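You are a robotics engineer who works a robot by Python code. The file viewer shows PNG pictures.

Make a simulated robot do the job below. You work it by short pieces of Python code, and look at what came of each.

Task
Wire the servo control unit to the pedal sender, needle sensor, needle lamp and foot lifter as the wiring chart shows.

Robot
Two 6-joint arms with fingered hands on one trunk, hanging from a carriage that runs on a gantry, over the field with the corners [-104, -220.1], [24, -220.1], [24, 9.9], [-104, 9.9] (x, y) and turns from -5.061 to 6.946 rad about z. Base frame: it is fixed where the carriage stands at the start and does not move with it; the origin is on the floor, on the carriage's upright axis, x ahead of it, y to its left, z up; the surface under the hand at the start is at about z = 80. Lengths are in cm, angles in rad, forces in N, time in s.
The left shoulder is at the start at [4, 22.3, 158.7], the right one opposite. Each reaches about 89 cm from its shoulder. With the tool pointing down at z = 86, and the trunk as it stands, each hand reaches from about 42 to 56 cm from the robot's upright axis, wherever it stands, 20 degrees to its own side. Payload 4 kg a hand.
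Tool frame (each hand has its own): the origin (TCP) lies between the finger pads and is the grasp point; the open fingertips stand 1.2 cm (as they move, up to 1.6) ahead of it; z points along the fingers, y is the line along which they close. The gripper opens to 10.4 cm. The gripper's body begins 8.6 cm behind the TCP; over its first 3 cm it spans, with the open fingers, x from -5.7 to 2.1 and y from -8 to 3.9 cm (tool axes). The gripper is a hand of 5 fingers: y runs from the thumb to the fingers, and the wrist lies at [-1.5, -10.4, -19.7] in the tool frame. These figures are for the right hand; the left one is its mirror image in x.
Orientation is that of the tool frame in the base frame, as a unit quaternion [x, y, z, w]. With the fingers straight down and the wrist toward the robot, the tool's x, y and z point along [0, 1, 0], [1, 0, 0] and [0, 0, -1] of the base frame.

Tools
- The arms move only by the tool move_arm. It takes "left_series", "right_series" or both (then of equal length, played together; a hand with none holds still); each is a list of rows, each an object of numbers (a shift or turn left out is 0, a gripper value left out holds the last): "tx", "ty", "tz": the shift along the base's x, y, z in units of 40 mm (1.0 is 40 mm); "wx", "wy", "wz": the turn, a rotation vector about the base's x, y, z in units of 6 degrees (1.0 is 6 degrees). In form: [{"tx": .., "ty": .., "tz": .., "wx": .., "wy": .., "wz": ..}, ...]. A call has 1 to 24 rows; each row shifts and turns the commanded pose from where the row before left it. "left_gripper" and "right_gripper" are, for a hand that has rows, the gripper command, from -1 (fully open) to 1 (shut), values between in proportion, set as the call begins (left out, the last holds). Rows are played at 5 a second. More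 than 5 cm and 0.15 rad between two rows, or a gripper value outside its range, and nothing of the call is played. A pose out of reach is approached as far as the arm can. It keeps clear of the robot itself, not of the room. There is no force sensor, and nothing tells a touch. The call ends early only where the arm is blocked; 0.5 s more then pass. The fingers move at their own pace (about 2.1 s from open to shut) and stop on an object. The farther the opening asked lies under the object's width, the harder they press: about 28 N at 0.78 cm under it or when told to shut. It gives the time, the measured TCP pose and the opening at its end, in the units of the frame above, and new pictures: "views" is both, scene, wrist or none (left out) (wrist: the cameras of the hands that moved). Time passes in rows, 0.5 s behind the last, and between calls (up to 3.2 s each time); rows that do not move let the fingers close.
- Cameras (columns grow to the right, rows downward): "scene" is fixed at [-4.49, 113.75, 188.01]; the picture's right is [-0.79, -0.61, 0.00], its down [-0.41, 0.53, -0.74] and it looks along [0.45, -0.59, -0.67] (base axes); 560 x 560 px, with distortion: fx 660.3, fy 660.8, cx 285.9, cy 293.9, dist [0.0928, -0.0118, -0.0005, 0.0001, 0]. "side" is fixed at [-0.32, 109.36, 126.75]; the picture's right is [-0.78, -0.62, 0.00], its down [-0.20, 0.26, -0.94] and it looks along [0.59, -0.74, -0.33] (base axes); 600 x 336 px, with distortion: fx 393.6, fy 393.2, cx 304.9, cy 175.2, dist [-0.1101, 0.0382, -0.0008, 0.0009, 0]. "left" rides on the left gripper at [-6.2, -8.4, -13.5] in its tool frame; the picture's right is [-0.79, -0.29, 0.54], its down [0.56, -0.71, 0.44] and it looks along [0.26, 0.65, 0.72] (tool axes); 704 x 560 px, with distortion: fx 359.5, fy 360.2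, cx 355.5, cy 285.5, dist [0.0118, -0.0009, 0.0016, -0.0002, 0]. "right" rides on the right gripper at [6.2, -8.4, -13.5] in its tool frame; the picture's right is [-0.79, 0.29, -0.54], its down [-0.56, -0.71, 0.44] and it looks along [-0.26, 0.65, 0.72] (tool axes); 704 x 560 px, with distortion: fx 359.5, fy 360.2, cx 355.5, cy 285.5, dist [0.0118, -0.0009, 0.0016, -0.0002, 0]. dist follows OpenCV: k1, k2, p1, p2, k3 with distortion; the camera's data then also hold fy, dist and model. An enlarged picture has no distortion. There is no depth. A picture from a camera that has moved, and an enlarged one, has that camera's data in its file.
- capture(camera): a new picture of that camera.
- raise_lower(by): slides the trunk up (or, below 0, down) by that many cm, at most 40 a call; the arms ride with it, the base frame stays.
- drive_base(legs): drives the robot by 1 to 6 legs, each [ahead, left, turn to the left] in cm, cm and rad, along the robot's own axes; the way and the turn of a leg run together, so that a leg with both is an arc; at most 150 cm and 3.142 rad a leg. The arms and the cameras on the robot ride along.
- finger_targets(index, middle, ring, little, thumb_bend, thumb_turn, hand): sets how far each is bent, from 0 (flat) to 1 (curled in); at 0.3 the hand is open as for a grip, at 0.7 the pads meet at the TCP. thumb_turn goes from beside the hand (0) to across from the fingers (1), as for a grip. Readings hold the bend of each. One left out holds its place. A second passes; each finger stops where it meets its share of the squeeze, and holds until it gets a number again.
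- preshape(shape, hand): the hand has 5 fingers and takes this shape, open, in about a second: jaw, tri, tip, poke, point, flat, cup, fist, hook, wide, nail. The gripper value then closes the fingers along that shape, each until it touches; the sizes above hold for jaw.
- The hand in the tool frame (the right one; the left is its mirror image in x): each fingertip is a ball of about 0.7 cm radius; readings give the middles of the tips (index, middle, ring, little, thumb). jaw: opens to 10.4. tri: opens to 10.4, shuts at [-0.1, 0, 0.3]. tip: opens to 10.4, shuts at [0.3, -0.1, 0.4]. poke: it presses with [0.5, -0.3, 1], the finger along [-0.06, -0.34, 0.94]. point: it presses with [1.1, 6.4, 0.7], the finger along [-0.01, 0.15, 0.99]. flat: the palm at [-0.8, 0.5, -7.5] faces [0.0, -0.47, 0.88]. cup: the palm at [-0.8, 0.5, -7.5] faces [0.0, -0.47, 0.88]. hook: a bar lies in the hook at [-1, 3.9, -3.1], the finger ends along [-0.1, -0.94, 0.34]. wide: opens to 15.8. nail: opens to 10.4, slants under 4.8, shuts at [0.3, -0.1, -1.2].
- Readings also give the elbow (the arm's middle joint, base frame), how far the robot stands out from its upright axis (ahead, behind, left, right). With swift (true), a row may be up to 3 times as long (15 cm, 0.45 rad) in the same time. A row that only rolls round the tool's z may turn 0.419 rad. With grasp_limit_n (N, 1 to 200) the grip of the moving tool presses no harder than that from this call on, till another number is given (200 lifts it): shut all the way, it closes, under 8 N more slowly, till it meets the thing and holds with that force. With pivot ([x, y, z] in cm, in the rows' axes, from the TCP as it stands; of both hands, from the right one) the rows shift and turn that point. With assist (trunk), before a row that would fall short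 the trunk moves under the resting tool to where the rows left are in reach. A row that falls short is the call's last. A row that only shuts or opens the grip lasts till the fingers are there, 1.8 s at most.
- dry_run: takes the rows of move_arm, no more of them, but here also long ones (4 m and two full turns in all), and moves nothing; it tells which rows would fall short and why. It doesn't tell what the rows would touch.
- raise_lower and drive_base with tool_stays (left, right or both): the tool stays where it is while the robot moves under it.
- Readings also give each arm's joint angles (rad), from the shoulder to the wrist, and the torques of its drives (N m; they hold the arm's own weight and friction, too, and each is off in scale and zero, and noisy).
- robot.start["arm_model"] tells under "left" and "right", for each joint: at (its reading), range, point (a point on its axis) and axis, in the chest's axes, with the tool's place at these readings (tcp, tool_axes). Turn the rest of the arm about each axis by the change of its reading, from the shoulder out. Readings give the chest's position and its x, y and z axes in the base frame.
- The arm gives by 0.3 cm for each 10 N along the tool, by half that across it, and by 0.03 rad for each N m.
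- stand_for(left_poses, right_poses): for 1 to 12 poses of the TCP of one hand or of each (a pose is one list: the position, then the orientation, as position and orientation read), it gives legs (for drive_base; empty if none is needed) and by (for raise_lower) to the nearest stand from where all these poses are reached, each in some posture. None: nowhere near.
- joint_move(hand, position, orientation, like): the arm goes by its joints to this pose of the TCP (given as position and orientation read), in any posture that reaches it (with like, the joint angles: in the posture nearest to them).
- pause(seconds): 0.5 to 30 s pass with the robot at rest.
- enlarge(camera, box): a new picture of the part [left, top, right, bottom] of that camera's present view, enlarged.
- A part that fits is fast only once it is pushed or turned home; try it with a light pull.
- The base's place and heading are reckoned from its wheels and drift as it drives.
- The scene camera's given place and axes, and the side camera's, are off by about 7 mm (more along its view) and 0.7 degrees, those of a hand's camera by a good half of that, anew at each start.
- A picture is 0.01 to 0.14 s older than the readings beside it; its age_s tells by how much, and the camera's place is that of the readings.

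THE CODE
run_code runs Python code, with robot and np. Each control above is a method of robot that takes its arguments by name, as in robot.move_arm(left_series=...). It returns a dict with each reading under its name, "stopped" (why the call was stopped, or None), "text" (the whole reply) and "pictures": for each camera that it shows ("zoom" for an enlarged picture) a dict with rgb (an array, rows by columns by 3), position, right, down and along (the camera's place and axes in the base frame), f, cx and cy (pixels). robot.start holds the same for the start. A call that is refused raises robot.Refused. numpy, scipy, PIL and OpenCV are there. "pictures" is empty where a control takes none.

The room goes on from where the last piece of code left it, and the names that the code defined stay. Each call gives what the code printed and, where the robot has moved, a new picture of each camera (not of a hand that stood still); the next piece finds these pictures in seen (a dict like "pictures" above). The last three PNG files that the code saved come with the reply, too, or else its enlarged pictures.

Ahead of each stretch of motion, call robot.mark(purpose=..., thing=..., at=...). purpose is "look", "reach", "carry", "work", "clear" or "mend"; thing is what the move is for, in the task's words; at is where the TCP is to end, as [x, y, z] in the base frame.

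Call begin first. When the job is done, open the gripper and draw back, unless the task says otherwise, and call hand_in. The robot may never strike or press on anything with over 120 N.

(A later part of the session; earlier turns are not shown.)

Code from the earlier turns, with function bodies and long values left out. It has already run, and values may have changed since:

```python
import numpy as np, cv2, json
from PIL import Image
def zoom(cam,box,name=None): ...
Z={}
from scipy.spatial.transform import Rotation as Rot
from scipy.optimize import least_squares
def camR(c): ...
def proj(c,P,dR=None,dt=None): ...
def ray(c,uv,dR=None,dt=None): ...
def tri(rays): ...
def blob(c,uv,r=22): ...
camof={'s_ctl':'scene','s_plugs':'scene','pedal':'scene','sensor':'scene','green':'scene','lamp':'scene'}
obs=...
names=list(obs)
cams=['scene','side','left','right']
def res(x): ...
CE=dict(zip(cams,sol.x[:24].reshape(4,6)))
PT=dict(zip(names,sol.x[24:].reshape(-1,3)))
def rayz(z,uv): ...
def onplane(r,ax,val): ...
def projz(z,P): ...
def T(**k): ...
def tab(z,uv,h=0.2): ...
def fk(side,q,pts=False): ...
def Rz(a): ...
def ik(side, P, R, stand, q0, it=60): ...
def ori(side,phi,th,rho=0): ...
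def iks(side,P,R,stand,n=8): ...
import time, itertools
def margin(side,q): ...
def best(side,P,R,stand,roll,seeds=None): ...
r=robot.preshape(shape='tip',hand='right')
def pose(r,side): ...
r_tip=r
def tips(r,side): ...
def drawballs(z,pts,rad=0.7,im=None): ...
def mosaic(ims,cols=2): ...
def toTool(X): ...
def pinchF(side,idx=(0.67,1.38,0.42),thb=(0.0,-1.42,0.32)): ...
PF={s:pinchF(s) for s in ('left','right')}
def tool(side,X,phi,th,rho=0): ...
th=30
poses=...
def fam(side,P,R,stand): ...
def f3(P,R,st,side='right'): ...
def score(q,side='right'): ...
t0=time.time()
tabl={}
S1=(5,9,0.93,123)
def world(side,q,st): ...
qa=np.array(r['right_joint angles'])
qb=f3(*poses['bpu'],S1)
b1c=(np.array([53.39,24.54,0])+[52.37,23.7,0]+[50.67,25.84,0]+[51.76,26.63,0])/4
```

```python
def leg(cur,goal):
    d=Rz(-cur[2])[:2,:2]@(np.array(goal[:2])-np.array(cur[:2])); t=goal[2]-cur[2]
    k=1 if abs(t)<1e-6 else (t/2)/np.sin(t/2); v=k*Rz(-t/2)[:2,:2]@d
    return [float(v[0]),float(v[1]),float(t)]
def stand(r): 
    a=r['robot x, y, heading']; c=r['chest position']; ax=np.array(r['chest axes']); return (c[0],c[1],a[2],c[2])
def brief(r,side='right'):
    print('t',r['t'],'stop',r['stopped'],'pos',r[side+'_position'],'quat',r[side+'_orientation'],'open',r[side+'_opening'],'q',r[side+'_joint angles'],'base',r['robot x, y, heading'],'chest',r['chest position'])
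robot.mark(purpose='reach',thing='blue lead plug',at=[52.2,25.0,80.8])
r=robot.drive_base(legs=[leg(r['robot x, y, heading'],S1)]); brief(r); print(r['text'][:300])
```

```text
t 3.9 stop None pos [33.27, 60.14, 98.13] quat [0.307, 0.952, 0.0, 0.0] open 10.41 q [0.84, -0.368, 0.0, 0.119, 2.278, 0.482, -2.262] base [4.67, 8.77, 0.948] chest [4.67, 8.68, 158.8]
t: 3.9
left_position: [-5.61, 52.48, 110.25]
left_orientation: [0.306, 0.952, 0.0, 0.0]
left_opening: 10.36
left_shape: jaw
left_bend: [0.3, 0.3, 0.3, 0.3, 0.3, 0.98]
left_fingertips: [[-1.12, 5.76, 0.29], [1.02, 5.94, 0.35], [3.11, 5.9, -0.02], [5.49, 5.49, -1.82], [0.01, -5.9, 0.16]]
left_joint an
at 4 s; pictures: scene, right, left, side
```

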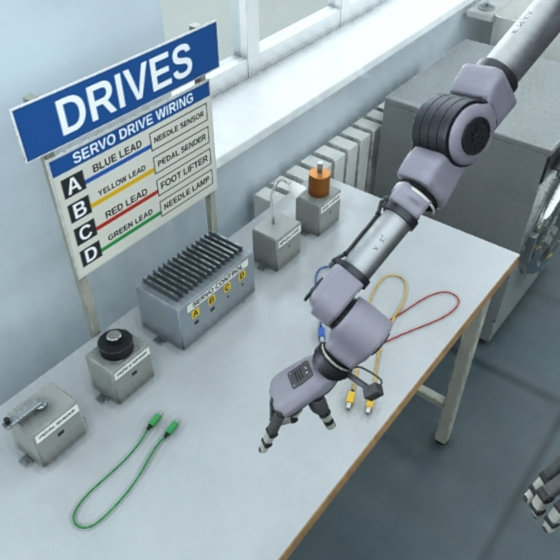

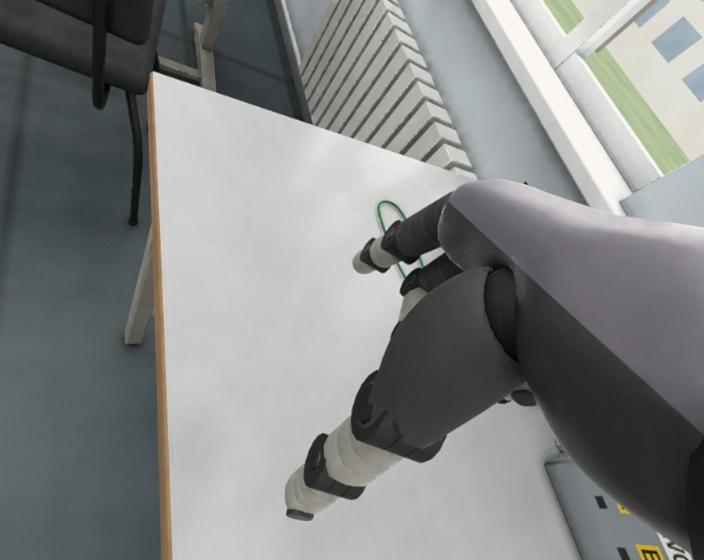

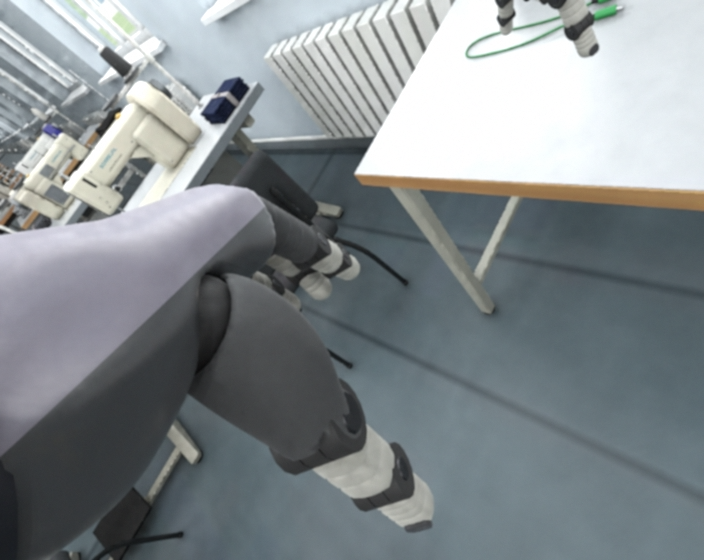

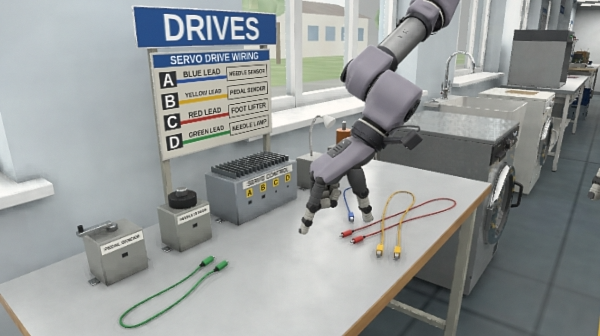

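```python
OBS=[]  # (camname, camdict(no rgb), frame id, epoch, point, uv, sigma_rad)
FR={}; EP={0:np.array([0.,0.])}; epoch=0
def strip(c): return {k:v for k,v in c.items() if k!='rgb'}
for i,k in enumerate(names):
    for z,uv in obs[k].items():
        if i<8 or k.startswith('sc_') : OBS.append((camof[z],strip(Z[z]),camof[z]+'0',0,k,np.array(uv,float),0.6 if i<8 else 2.0))
        else: OBS.append((camof[z],strip(Z[z]),camof[z]+'0',0,k,np.array(uv,float),2.0))
DR={0:np.zeros(3)}   # drift: true = Rz(d2)*(read-EP)+EP+d01
def new_epoch(r):
    global epoch
    prev=epoch; epoch+=1; EP[epoch]=np.array(r['robot x, y, heading'][:2]); 
    d=DR[prev]; t=Rz(d[2])[:2,:2]@(EP[epoch]-EP[prev])+EP[prev]+d[:2]-EP[epoch]; DR[epoch]=np.r_[t,d[2]]
def drT(ep,d=None):
    d=DR[ep] if d is None else d; R=Rz(d[2]); c=np.r_[EP[ep],0]; return R,c+np.r_[d[:2],0]-R@c
def r2w(X,ep=None): R,t=drT(epoch if ep is None else ep); return np.array(X)@R.T+t
def w2r(X,ep=None): R,t=drT(epoch if ep is None else ep); return (np.array(X)-t)@R
def truecam(name,c,ep=None,ce=None,d=None,fe=None):
    ce=CE[name] if ce is None else ce; R=camR(c); p=np.array(c['position'],float)+R@ce[3:]; R=R@cv2.Rodrigues(np.array(ce[:3]))[0]
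    if name in('left','right'):
        A,t=drT(epoch if ep is None else ep,d); p=A@p+t; R=A@R
        if fe is not None: p=p+fe[3:]; R=cv2.Rodrigues(np.array(fe[:3]))[0]@R
    o=dict(c); o.update(position=p,right=R[:,0],down=R[:,1],along=R[:,2]); return o
def cap(name): return robot.capture(camera=name)['pictures'][name]
def look(name,X,half_cm=3.0,base=None):
    c=cap(name) if base is None else base; tc=truecam(name,c); u=proj(tc,np.array(X,float)); d=(np.array(X)-tc['position'])@tc['along']
    H,W=c['rgb'].shape[:2]; hh=max(half_cm*c['f']/d,8); hw=hh*W/H
    box=[u[0]-hw,u[1]-hh,u[0]+hw,u[1]+hh]
    sx=max(0,-box[0])-max(0,box[2]-W); sy=max(0,-box[1])-max(0,box[3]-H)
    box=[max(0,box[0]+sx),max(0,box[1]+sy),min(W,box[2]+sx),min(H,box[3]+sy)]
    z=zoom(name,[round(b) for b in box]); z['name']=name; z['ep']=epoch; return z
def tc_(z): return truecam(z['name'],z,z['ep'])
def addobs(z,fid,pt,uv,sig=1.0): OBS.append((z['name'],strip(z),fid,z['ep'],pt,np.array(uv,float),sig))
def findhole(z,X,rad_cm=0.9):
    tc=tc_(z); u=proj(tc,X); d=(X-tc['position'])@tc['along']; s=z['f']/d
    g=cv2.GaussianBlur(z['rgb'].astype(np.float32).mean(2),(0,0),1.0)
    m=(g<85).astype(np.uint8); n,lab,stt,cen=cv2.connectedComponentsWithStats(m)
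    best=None
    for i in range(1,n):
        a=stt[i,4]/s/s
        if 0.02<a<1.4 and np.linalg.norm(cen[i]-u)<rad_cm*s and (best is None or np.linalg.norm(cen[i]-u)<np.linalg.norm(cen[best]-u)): best=i
    if best is None: return None,u
    return blob(z,cen[best],int(max(stt[best,2],stt[best,3])*0.5+8)),u
new_epoch(r)
z=look('right',(PT['A']+PT['B'])/2,6)
for k in 'AB':
    uv,u=findhole(z,PT[k],1.8); print(k,uv,u)
    if uv is not None: addobs(z,'r1',k,uv,0.7)
zl=look('left',PT['g2tip'],6); print(proj(tc_(zl),PT['g2tip']))
st=stand(r); dz=st[3]-123
Pg,Rg=tool('right',[52.05,25.18,87.5+dz],128.2,30)
qb=f3(Pg,Rg,st); print(qb)
```

```text
A [292.43 245.87] [292.06 262.15]
B [413.29 526.77] [414.38 547.25]
[348.77  54.08]
[-0.28  1.14  0.    2.18 -2.43  0.92 -1.78]
at 4 s; pictures: 041_zoom.png, 043_zoom.png
```

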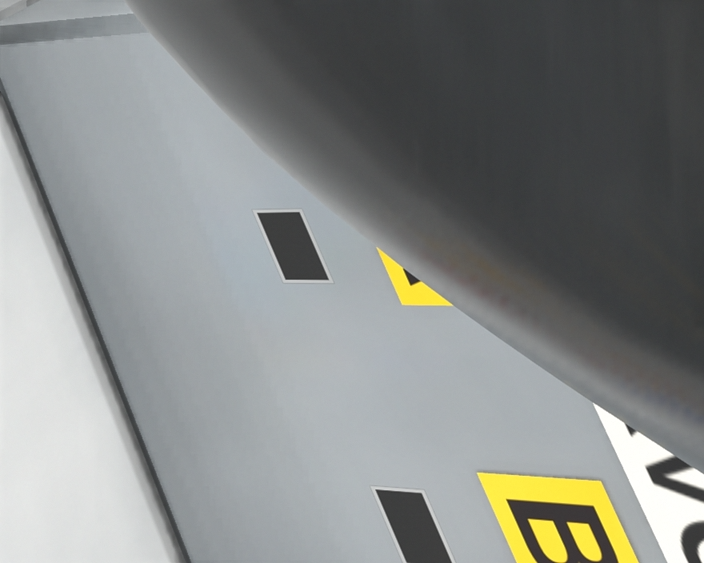

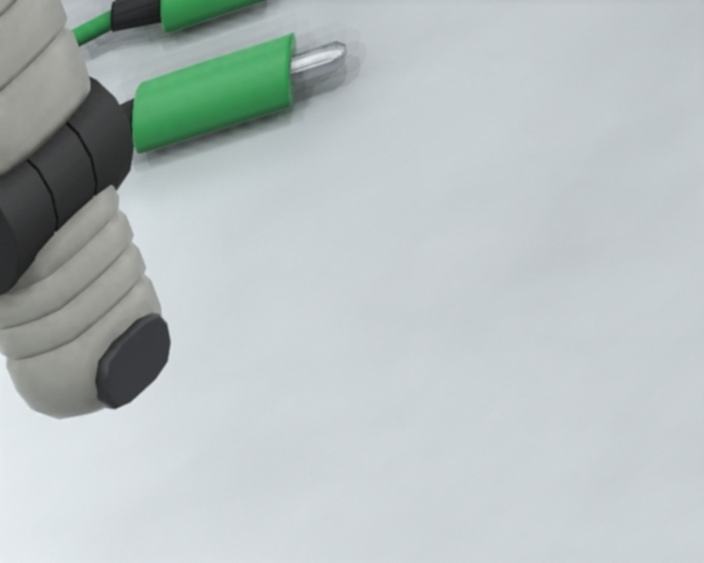

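```python
OBS.pop(); addobs(zl,'l1','g2tip',(346,48),2.5)
def quat(R): return [float(a) for a in Rot.from_matrix(R).as_quat()]
try:
    r=robot.joint_move(hand='right',position=[float(a) for a in Pg],orientation=quat(Rg),like=[float(a) for a in qb]); brief(r)
except robot.Refused as e: print('refused',e)
```

```text
t 10.2 stop None pos [52.27, 24.82, 123.51] quat [0.524, 0.811, 0.101, -0.24] open 10.41 q [-0.279, 1.145, 0.0, 2.182, -2.424, 0.916, -1.772] base [4.68, 8.78, 0.95] chest [4.67, 8.68, 158.85]
at 10 s; pictures: scene, right, side
```

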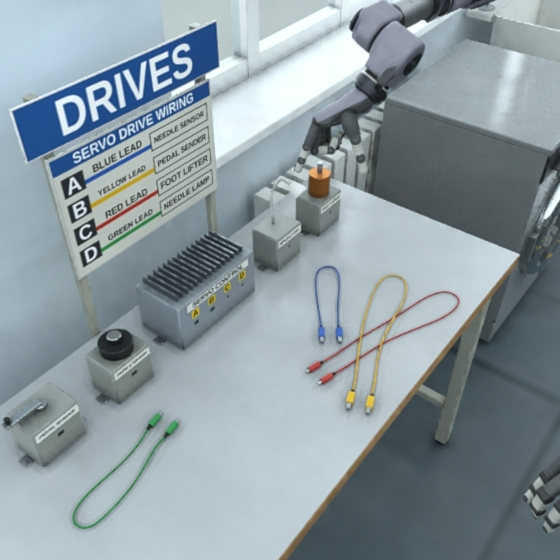

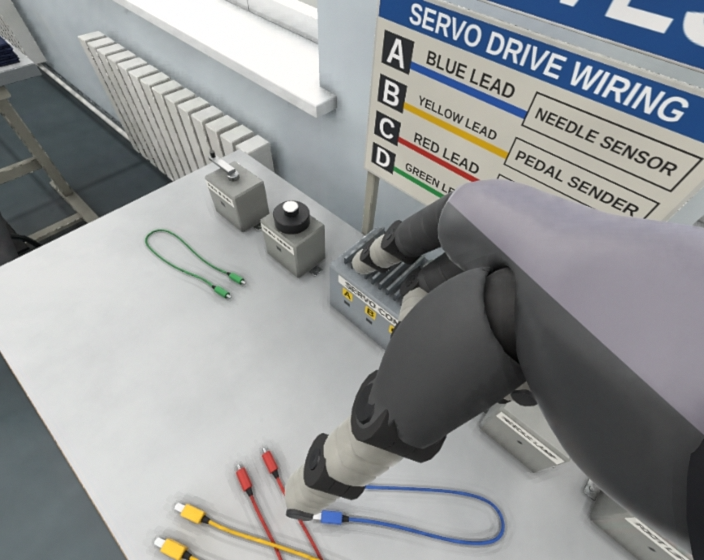

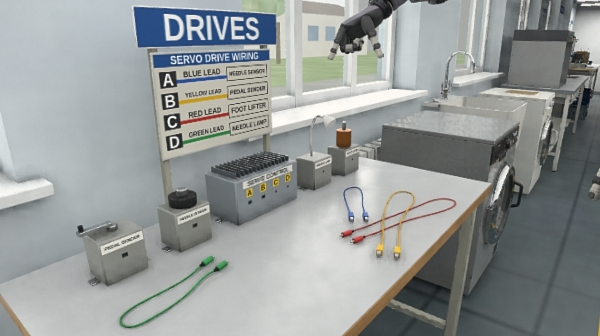

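```python
def show(zs,marks=None,name='v.png',cols=2):
    ims=[]
    for z in zs:
        im=z['rgb'].copy()
        for X in (marks if marks is not None else []):
            u=proj(tc_(z),np.array(X,float))
            if np.abs(u).max()<3000: cv2.drawMarker(im,tuple(int(round(a)) for a in u),(255,0,255),cv2.MARKER_CROSS,9,1)
        ims.append(im)
    Image.fromarray(mosaic(ims,cols)).save(name)
def autoholes(name,fid,keys,half=3,rad=1.2):
    c=cap(name); out=[]
    for k in keys:
        z=look(name,PT[k],half,c); uv,u=findhole(z,PT[k],rad); print(k,uv,u); out.append(z)
        if uv is not None: addobs(z,fid,k,uv,max(0.5,z['f']/2200))
    return out
zs=autoholes('right','r2',['A','B','lamp','sensor','pedal'])
c=cap('right')
zr=look('right',(PT['r1tip']+PT['r2boot'])/2,5,c); zg=look('right',(PT['g1tip']+PT['g2boot'])/2,5,c); zy=look('right',(PT['y1boot']+PT['y2boot'])/2+[-1,2,0],5,c); zb=look('right',PT['b2boot'],5,c)
show(zs,list(PT.values()),'a.png',3); show([zr,zg,zy,zb],list(PT.values()),'b.png')
for z,ks in((zr,['r1tip','r2tip','r1boot','r2boot']),(zg,['g1tip','g2tip','g1boot','g2boot']),(zy,['y1boot','y2boot']),(zb,['b2boot'])): print([(k,proj(tc_(z),PT[k]).round().tolist()) for k in ks])
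```

```text
A [350.03 262.23] [352.68 280.75]
B [350.73 258.72] [354.68 277.95]
lamp [326.44 253.31] [351.29 280.38]
sensor [357.39 261.99] [351.69 279.04]
pedal [357.38 264.14] [346.81 281.65]
[('r1tip', [400.0, 93.0]), ('r2tip', [194.0, 224.0]), ('r1boot', [511.0, 338.0]), ('r2boot', [299.0, 481.0])]
[('g1tip', [533.0, 267.0]), ('g2tip', [369.0, 421.0]), ('g1boot', [344.0, 153.0]), ('g2boot', [170.0, 296.0])]
[('y1boot', [533.0, 301.0]), ('y2boot', [398.0, 562.0])]
[('b2boot', [350.0, 284.0])]
at 10 s; pictures: b.png
```

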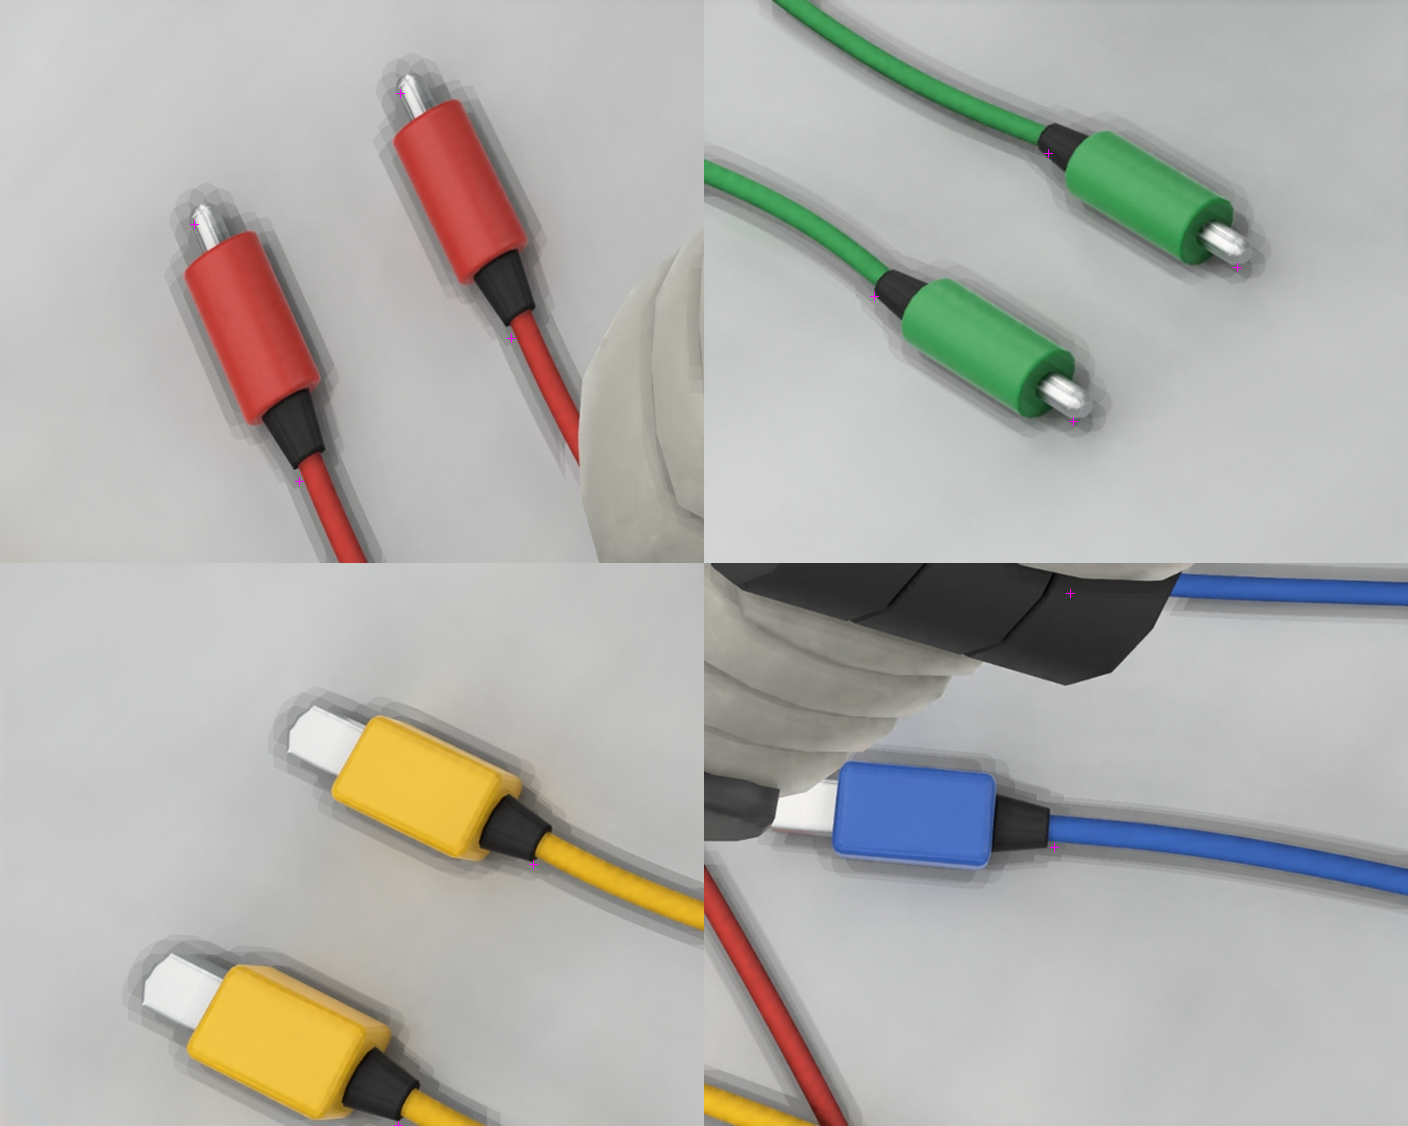

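```python
for z,d in ((zr,{'r1tip':(407,75),'r2tip':(201,206),'r1boot':(523,317),'r2boot':(311,458)}),(zg,{'g1tip':(542,252),'g2tip':(384,405),'g1boot':(340,137),'g2boot':(179,279)}),(zy,{'y1boot':(543,283),'y2boot':(410,538)}),(zb,{'b2boot':(345,265)})):
    for k,uv in d.items(): addobs(z,'r2',k,uv,2.5)
def BA(verbose=True,keep=None):
    global PT
    ob=OBS
    pn=sorted(set(o[4] for o in ob if not o[4].startswith('@'))); fn=sorted(set(o[2] for o in ob if o[0] in('left','right'))); en=[e for e in sorted(DR) if e>0]
    x0=np.concatenate([np.concatenate([CE[c] for c in cams]),np.concatenate([PT[k] for k in pn]),np.concatenate([FR.get(f,np.zeros(6)) for f in fn]),np.concatenate([DR[e] for e in en])])
    i1=24;i2=i1+3*len(pn);i3=i2+6*len(fn)
    from scipy.sparse import lil_matrix
    pre=[]
    for o in ob:
        c=o[1]; R=camR(c); pre.append((R,np.array(c['position'],float)))
    def un(x):
        return dict(zip(cams,x[:24].reshape(4,6))),dict(zip(pn,x[i1:i2].reshape(-1,3))),dict(zip(fn,x[i2:i3].reshape(-1,6))),{0:np.zeros(3),**dict(zip(en,x[i3:].reshape(-1,3)))}
    def f(x):
        ce,pt,fr,dr=un(x); rr=[]
        RC={c:cv2.Rodrigues(ce[c][:3].copy())[0] for c in cams}; RF={k:cv2.Rodrigues(v[:3].copy())[0] for k,v in fr.items()}; DT={e:drT(e,dr[e]) for e in dr}
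        for o,(R0,p0) in zip(ob,pre):
            n,c,fid,ep,k,uv,s=o
            p=p0+R0@ce[n][3:]; R=R0@RC[n]
            if k.startswith('@'):
                X=FIX[k]
                if n not in('left','right'): A,t=DT[ep]; X=A@X+t
            else:
                X=pt[k]
                if n in('left','right'):
                    A,t=DT[ep]; p=A@p+t+fr[fid][3:]; R=RF[fid]@A@R
            q=(X-p)@R; rr+=[(c['f']*q[0]/q[2]+c['cx']-uv[0])/s,(c['f']*q[1]/q[2]+c['cy']-uv[1])/s]
        for j,c in enumerate(cams):
            s=1 if j<2 else 0.55; rr+=list(ce[c][:3]/(0.007*s))+list(ce[c][3:]/(0.45*s))
        for k in fn: rr+=list(fr[k][:3]/0.0012)+list(fr[k][3:]/0.06)
        for e in en:
            d=dr[e-1]; t=Rz(d[2])[:2,:2]@(EP[e]-EP[e-1])+EP[e-1]+d[:2]-EP[e]; rr+=list((dr[e]-np.r_[t,d[2]])/[0.4,0.4,0.008])
        zs=[pt[k][2] for k in pn if k.startswith('sc_')]; rr+=list((np.array(zs)-np.mean(zs))/0.05)
        zs=[pt[k][2] for k in ('A','B','C','D','lamp','lifter','pedal','sensor')]; rr+=list((np.array(zs)-np.mean(zs))/0.02)
        return np.array(rr)
    sol=least_squares(f,x0,loss='soft_l1',max_nfev=8,x_scale='jac')
    ce,pt,fr,dr=un(sol.x); CE.update(ce);PT.update(pt);FR.update(fr);DR.update(dr)
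    e=sol.fun[:2*len(ob)].reshape(-1,2)
    print('rms',np.sqrt((e**2).mean()).round(2),'worst',[(ob[i][2],ob[i][4],e[i].round(1).tolist()) for i in np.argsort(-np.abs(e).max(1))[:4]])
    if verbose:
        for c in cams: print(c,np.degrees(CE[c][:3]),CE[c][3:])
        print('drift',epoch,DR[epoch][:2],np.degrees(DR[epoch][2]).round(2))
        print({k:PT[k].round(2).tolist() for k in ('pedal','sensor','A','B','C','D','lamp','lifter','sc_ctlL')})
FIX={}
P,R=pose(r_tip,'right'); FIX['@ri']=tips(r_tip,'right')[0]; FIX['@li']=tips(r_tip,'left')[0]; FIX['@lm']=tips(r_tip,'left')[1]
OBS.append(('right',strip(Z['h5']),'right0',0,'@ri',np.array([414.,211]),5.0))
OBS.append(('left',strip(Z['h7']),'left0',0,'@li',np.array([505.,266]),7.0))
OBS.append(('left',strip(Z['h7']),'left0',0,'@lm',np.array([350.,381]),7.0))
r=robot.raise_lower(by=123-r['chest position'][2]); brief(r)
zs=autoholes('right','r3',['A','B','sensor','pedal'])
t0=time.time();BA();print(time.time()-t0)
```

```text
t 15.2 stop None pos [52.24, 24.87, 87.8] quat [0.524, 0.811, 0.101, -0.24] open 10.41 q [-0.279, 1.147, 0.0, 2.183, -2.424, 0.918, -1.77] base [4.68, 8.78, 0.95] chest [4.58, 8.72, 122.89]
A [338.94 253.91] [351.81 278.33]
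B [337.89 259.52] [349.91 281.99]
sensor [346.56 252.08] [354.09 282.09]
pedal [382.18   7.22] [352.57 -11.58]
rms 2.69 worst [('r3', 'pedal', [-19.0, -26.2]), ('r2', 'lamp', [10.3, -1.0]), ('r3', 'B', [2.2, -8.4]), ('r3', 'A', [2.3, -7.7])]
scene [-0.14  0.23 -0.4 ] [ 0.41 -0.38  0.52]
side [ 0.12 -0.45  0.04] [-0.23  0.33 -0.77]
left [ 0.14  0.   -0.19] [-0.05 -0.02 -0.07]
right [-0.23  0.01  0.19] [-0.02  0.    0.04]
drift 1 [-0.07 -0.07] -0.01
{'pedal': [72.86, 79.48, 85.11], 'sensor': [73.06, 61.39, 85.1], 'A': [73.27, 43.08, 85.07], 'B': [73.3, 37.85, 85.06], 'C': [73.36, 32.6, 85.06], 'D': [73.42, 27.36, 85.05], 'lamp': [73.62, 8.99, 85.01], 'lifter': [73.81, -9.19, 85.0], 'sc_ctlL': [79.78, 48.84, 79.9]}
0.953000545501709
at 15 s; pictures: scene, right, left, side, 060_zoom.png, 061_zoom.png, 062_zoom.png
```

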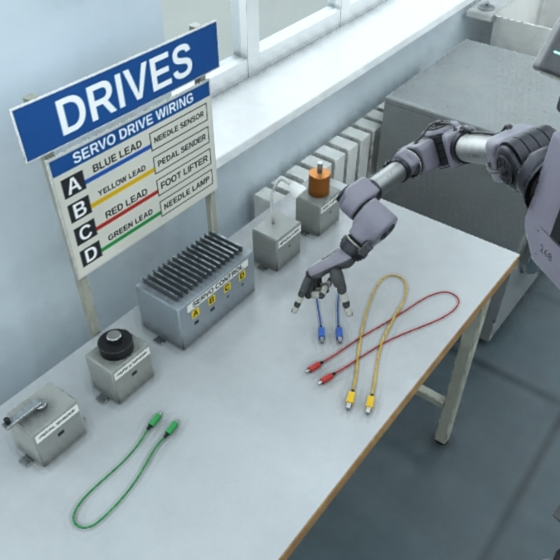

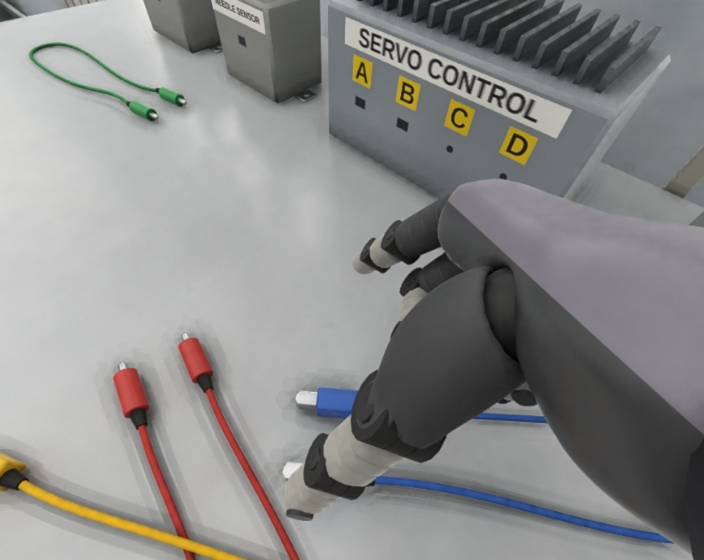

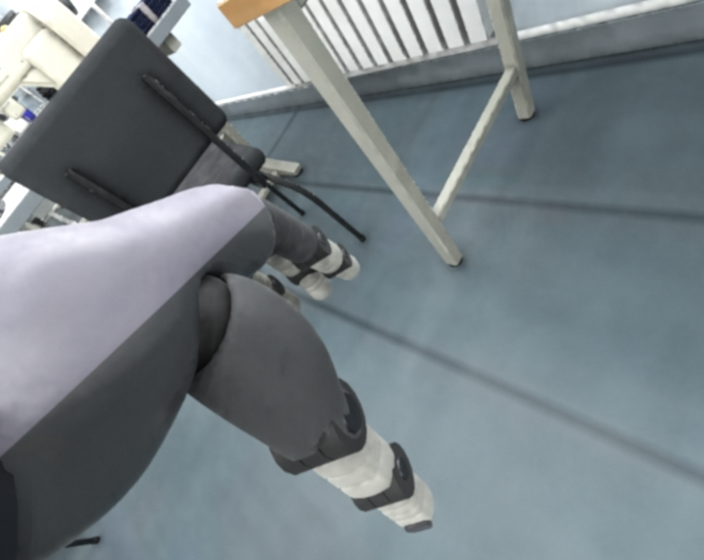

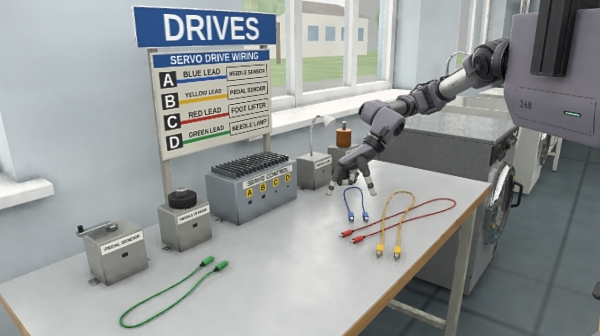

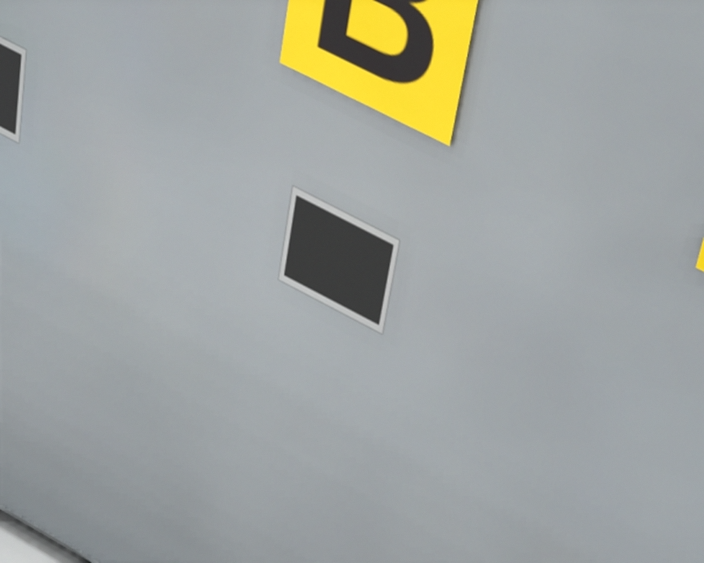

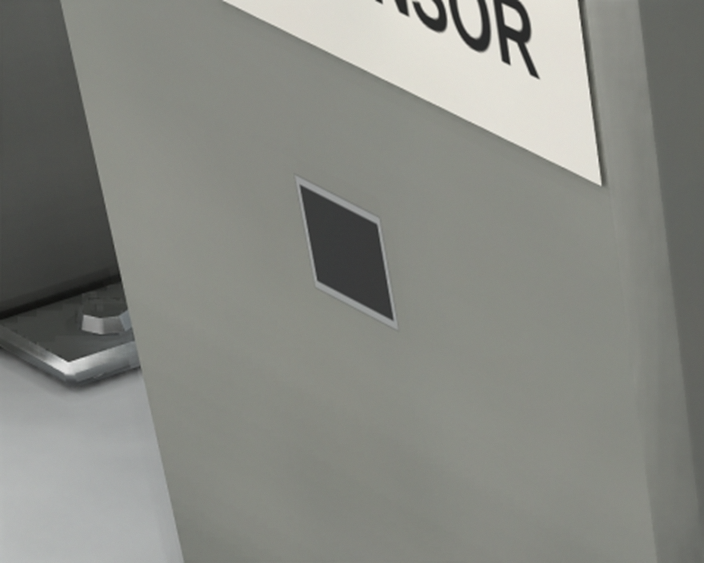

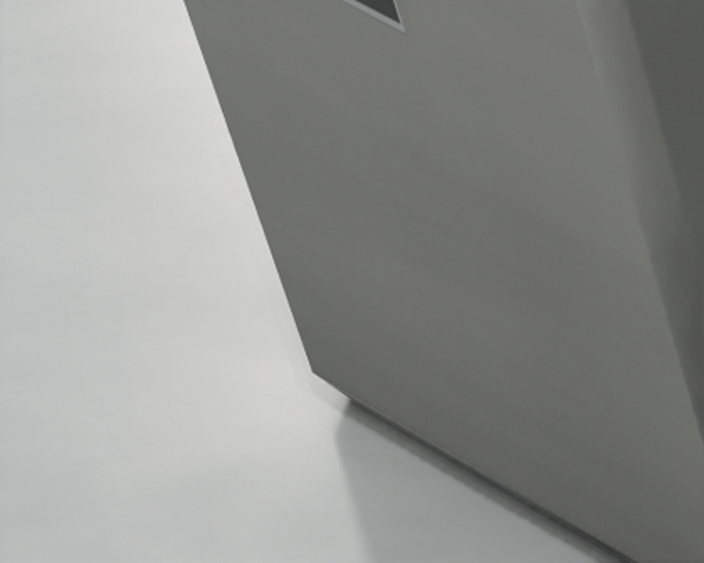

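```python
OBS=[o for o in OBS if not(o[2]=='r3' and o[4]=='pedal')]
zs=autoholes('right','r3',['C'])
import inspect
_ls=least_squares
def least_squares(f,x0,**k):
    if k.get('max_nfev')==8:
        s=_ls(f,x0,method='lm',max_nfev=6*(len(x0)+1)); return s
    return _ls(f,x0,**k)
t0=time.time();BA();print(time.time()-t0)
c=cap('right')
zr=look('right',(PT['r1tip']+PT['r2boot'])/2,4,c); zg=look('right',(PT['g1tip']+PT['g2boot'])/2,4,c); zb=look('right',[50.5,25.5,80.5],3.5,c)
show([zr,zg,zb],list(PT.values()),'b.png')
```

```text
C [340.62 269.4 ] [350.63 281.57]
rms 0.35 worst [('side0', 'sc_lampL', [-0.4, -1.2]), ('scene0', 'sc_lampL', [-0.1, 1.0]), ('side0', 'sc_lampL', [0.9, -0.4]), ('side0', 'r1boot', [-0.9, 0.2])]
scene [-0.15  0.39 -0.26] [ 0.21 -0.49  0.76]
side [ 0.24 -0.26  0.18] [-0.37  0.38 -0.56]
left [ 0.14 -0.01 -0.1 ] [-0.06 -0.06 -0.21]
right [-0.49  0.05  0.22] [-0.04 -0.1  -0.2 ]
drift 1 [-0.12 -0.02] -0.07
{'pedal': [72.8, 79.22, 85.34], 'sensor': [72.93, 61.19, 85.34], 'A': [73.03, 42.95, 85.33], 'B': [73.07, 37.73, 85.33], 'C': [73.09, 32.51, 85.33], 'D': [73.13, 27.3, 85.33], 'lamp': [73.22, 9.05, 85.34], 'lifter': [73.33, -8.99, 85.34], 'sc_ctlL': [79.52, 48.69, 80.21]}
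1.6157283782958984
at 15 s; pictures: b.png
```

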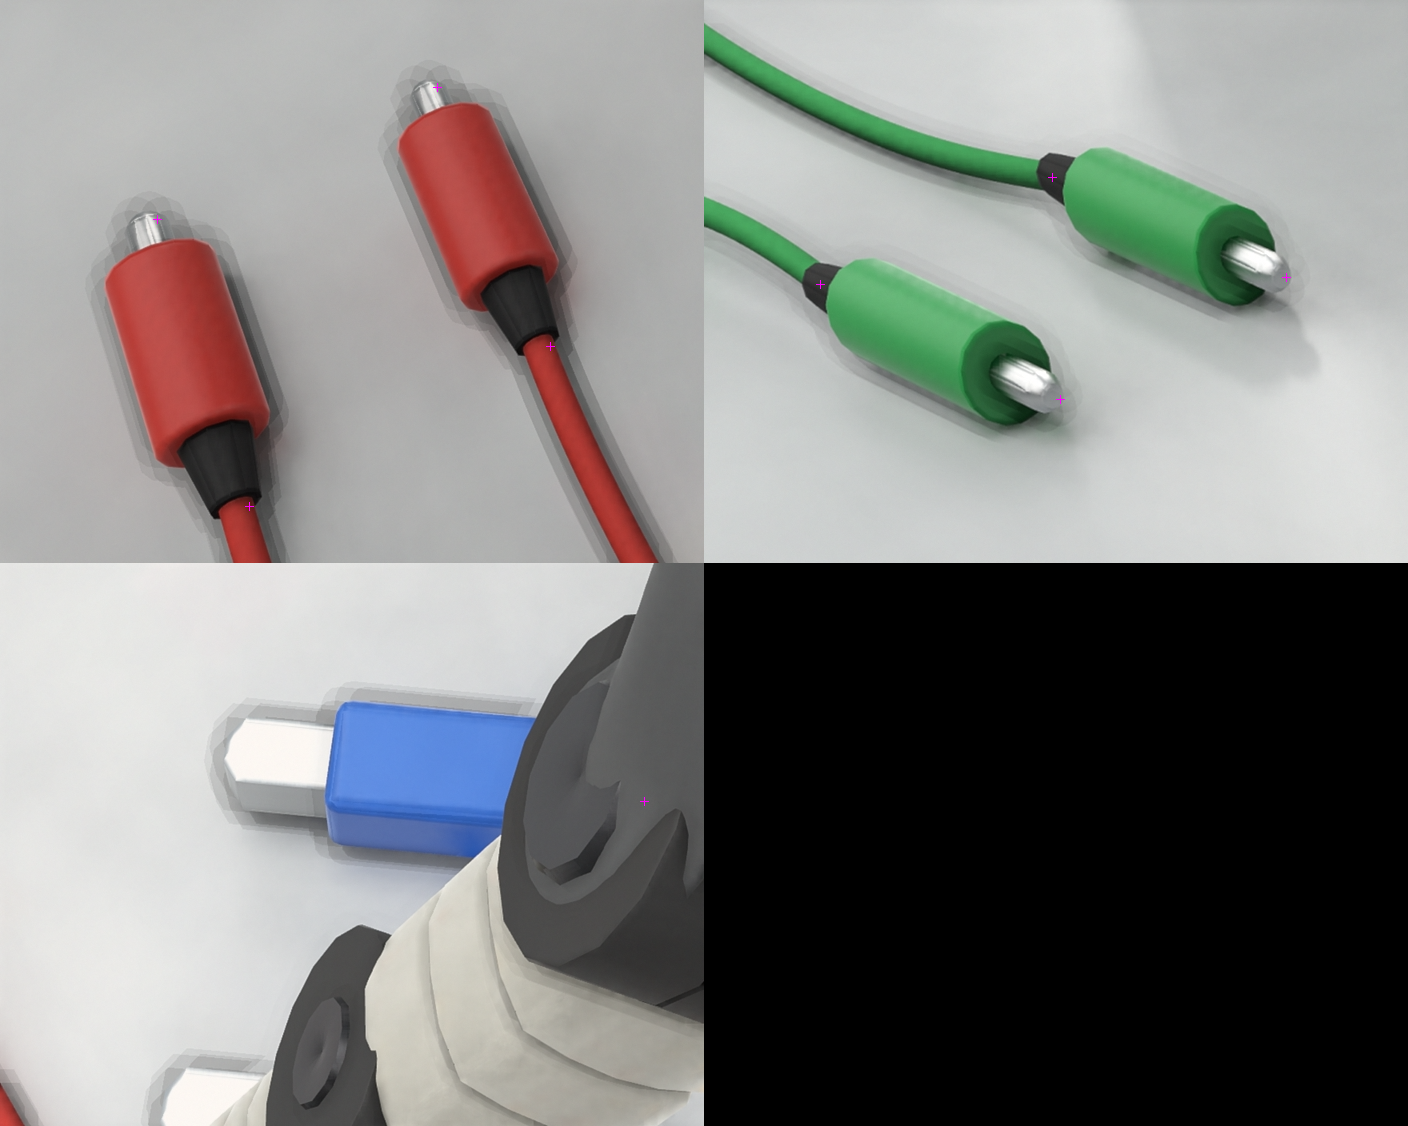

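```python
for z,d in ((zr,{'r1tip':(425,84),'r2tip':(146,215),'r1boot':(539,343),'r2boot':(238,505)}),(zg,{'g1tip':(579,276),'g2tip':(351,398)})):
    for k,uv in d.items(): addobs(z,'r3',k,uv,4)
BA()
from scipy.spatial import ConvexHull
HUE={'blue':(100,125),'yellow':(18,32),'red':(170,8),'green':(55,80)}
def cmask(im,col):
    h=cv2.cvtColor(cv2.GaussianBlur(im,(0,0),0.7),cv2.COLOR_RGB2HSV); a,b=HUE[col]
    m=((h[...,0]>=a)&(h[...,0]<=b)) if a<b else ((h[...,0]>=a)|(h[...,0]<=b))
    return (m&(h[...,1]>85)&(h[...,2]>55)).astype(np.uint8)
sph=np.array([v for v in itertools.product([-1,0,1],repeat=3) if any(v)],float); sph/=np.linalg.norm(sph,axis=1)[:,None]
# plug frame: origin at middle of the body's front face, x along the plug, y across the pinch (narrow), z the wide way
DIM={'flat':[2.7,1.36,1.6],'round':[2.7,1.4]}
KIND={'blue':'flat','yellow':'flat','red':'round','green':'round'}
def bodypts(kind,dim=None):
    d=DIM[kind] if dim is None else dim
    if kind=='flat':
        e=0.12; C=np.array(list(itertools.product([-e,-d[0]+e],[-d[1]/2+e,d[1]/2-e],[-d[2]/2+e,d[2]/2-e])))
        return (C[:,None]+e*sph[None]).reshape(-1,3)
    a=np.linspace(0,2*np.pi,32,endpoint=False); rr=d[1]/2
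    return np.concatenate([np.c_[np.full(32,x),q*np.cos(a),q*np.sin(a)] for x,q in((0,rr-0.06),(-0.06,rr),(-d[0]+0.06,rr),(-d[0],rr-0.06))])
def contour(z,col,X,R,kind):
    m=cmask(z['rgb'],col); tc=tc_(z); s=z['f']/((X-tc['position'])@tc['along'])
    k=max(3,int(0.12*s)|1); m=cv2.morphologyEx(m,cv2.MORPH_OPEN,np.ones((3,3),np.uint8))
    n,lab=cv2.connectedComponents(m); hull=np.zeros_like(m); cv2.fillConvexPoly(hull,cv2.convexHull(proj(tc,X+bodypts(kind)@R.T).astype(np.int32)),1)
    keep=[i for i in range(1,n) if (hull[lab==i].mean()>0.4 and (lab==i).sum()>0.05*s*s)]
    if not keep: return np.zeros((0,2)),s
    mm=np.isin(lab,keep).astype(np.uint8)
    cs=np.concatenate([c[:,0] for c in cv2.findContours(mm,cv2.RETR_EXTERNAL,cv2.CHAIN_APPROX_NONE)[0]]).astype(float)
    H,W=m.shape; cs=cs[(cs[:,0]>1)&(cs[:,1]>1)&(cs[:,0]<W-2)&(cs[:,1]<H-2)]
    return cs[::max(1,len(cs)//160)],s
def sdist(tc,pts3,cs):
    u=proj(tc,pts3); eq=ConvexHull(u).equations; return (cs@eq[:,:2].T+eq[:,2]).max(1)
def fitplug(zs,col,X,R,mode='table',dims=False,prior=(0.5,0.15),w=None,extra=None,shift=False):
    kind=KIND[col]; X=np.array(X,float); d0=np.array(DIM[kind],float); tcs=[tc_(z) for z in zs]
    C=[contour(z,col,X,R,kind) for z in zs]; w=w or [1 if z['name'] in('left','right') else 0.4 for z in zs]
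    def un(x):
        rv=x[3:6].copy()
        if mode=='table': rv[:2]=0
        return X+x[:3],cv2.Rodrigues(rv)[0]@R,(d0+x[6:6+len(d0)] if dims else d0)
    x=np.zeros(9+2*len(zs))
    for sc in (0.25,0.1,0.04,0.02):
        def f(x):
            X1,R1,d=un(x); B=X1+bodypts(kind,d)@R1.T; rr=[]
            for i,(tc,(cs,s),wi) in enumerate(zip(tcs,C,w)):
                if len(cs)==0: continue
                o=x[9+2*i:11+2*i]*s if (shift and zs[i]['name'] in('scene','side')) else 0
                e=(sdist(tc,B,cs+o)+0.5)/s; e=np.where(e<0,e/np.sqrt(1+(e/sc)**2),e/(1+(e/(3*sc))**2)**0.25)
                rr.append(wi*e/0.02/np.sqrt(len(cs)/20))
            rr+= [x[:3]/prior[0],x[3:6]/prior[1],x[6:9]/0.3,x[9:]/0.08]
            if extra: rr.append(extra(X1,R1))
            return np.concatenate(rr)
        x=_ls(f,x,diff_step=None,x_scale=0.1,max_nfev=25).x
    X1,R1,d=un(x)
    if dims: print('dims',d)
    return X1,R1
TONG={'flat':1.2,'round':0.9}
def wire(z,col,X,R,im=None,c=(255,0,255)):
    kind=KIND[col]; im=z['rgb'].copy() if im is None else im; tc=tc_(z); L=TONG[kind]
    def poly(p): cv2.polylines(im,[(cv2.convexHull(proj(tc,X+p@R.T).astype(np.float32))*8).astype(np.int32)],True,c,1,cv2.LINE_AA,3)
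    poly(bodypts(kind))
    if kind=='flat': poly(np.array([(x,sy*a,sz*b) for x,a,b in((0,.4,.6),(L-.25,.4,.6),(L,.13,.52)) for sy in(-1,1) for sz in(-1,1)]))
    else:
        a=np.linspace(0,2*np.pi,16,endpoint=False); poly(np.concatenate([np.c_[np.full(16,x),q*np.cos(a),q*np.sin(a)] for x,q in((0,.23),(L-.22,.23),(L,.06))]))
    return im
def plugR(phi): return Rz(np.radians(phi))
def hd(R): return np.degrees(np.arctan2(R[1,0],R[0,0]))
def views(X,names_,half=3): return [look(n,X,half) for n in names_]
def report(zs,col,X,R,name='v.png'):
    print(col,'front',X,'heading',hd(R).round(1),'pitch',np.degrees(np.arcsin(R[2,0])).round(1),'y axis',R[:,1])
    Image.fromarray(mosaic([wire(z,col,X,R) for z in zs],2)).save(name)
zs=views([51.8,25.2,80.7],['right','scene','side'])
b1=fitplug(zs,'blue',[51.1,26.1,80.7],plugR(128),dims=True); report(zs,'blue',*b1,'a.png')
zs=views([47.5,34.5,80.6],['right','scene','side'])
r1=fitplug(zs,'red',[47.8,35.4,80.6],plugR(75),dims=True); report(zs,'red',*r1,'b.png')
```

```text
rms 0.36 worst [('side0', 'sc_lampL', [-0.4, -1.2]), ('scene0', 'sc_lampL', [-0.1, 1.0]), ('r2', 'g2tip', [-0.2, 1.0]), ('side0', 'sc_lampL', [0.9, -0.4])]
scene [-0.18  0.4  -0.28] [ 0.19 -0.58  0.77]
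side [ 0.21 -0.26  0.14] [-0.36  0.3  -0.55]
left [ 0.14 -0.   -0.09] [-0.07 -0.06 -0.2 ]
right [-0.49  0.02  0.23] [-0.03 -0.09 -0.2 ]
drift 1 [-0.08 -0.05] -0.05
{'pedal': [72.78, 79.2, 85.36], 'sensor': [72.9, 61.18, 85.35], 'A': [73.01, 42.94, 85.34], 'B': [73.05, 37.72, 85.34], 'C': [73.07, 32.51, 85.34], 'D': [73.1, 27.3, 85.34], 'lamp': [73.19, 9.06, 85.35], 'lifter': [73.3, -8.97, 85.35], 'sc_ctlL': [79.49, 48.69, 80.23]}
dims [4.15 1.27 1.99]
blue front [50.94 26.26 80.71] heading 128.6 pitch 0.0 y axis [-0.78 -0.62  0.  ]
dims [2.86 1.34]
red front [47.73 35.54 80.52] heading 76.1 pitch 0.0 y axis [-0.97  0.24  0.  ]
at 15 s; pictures: a.png, b.png
```

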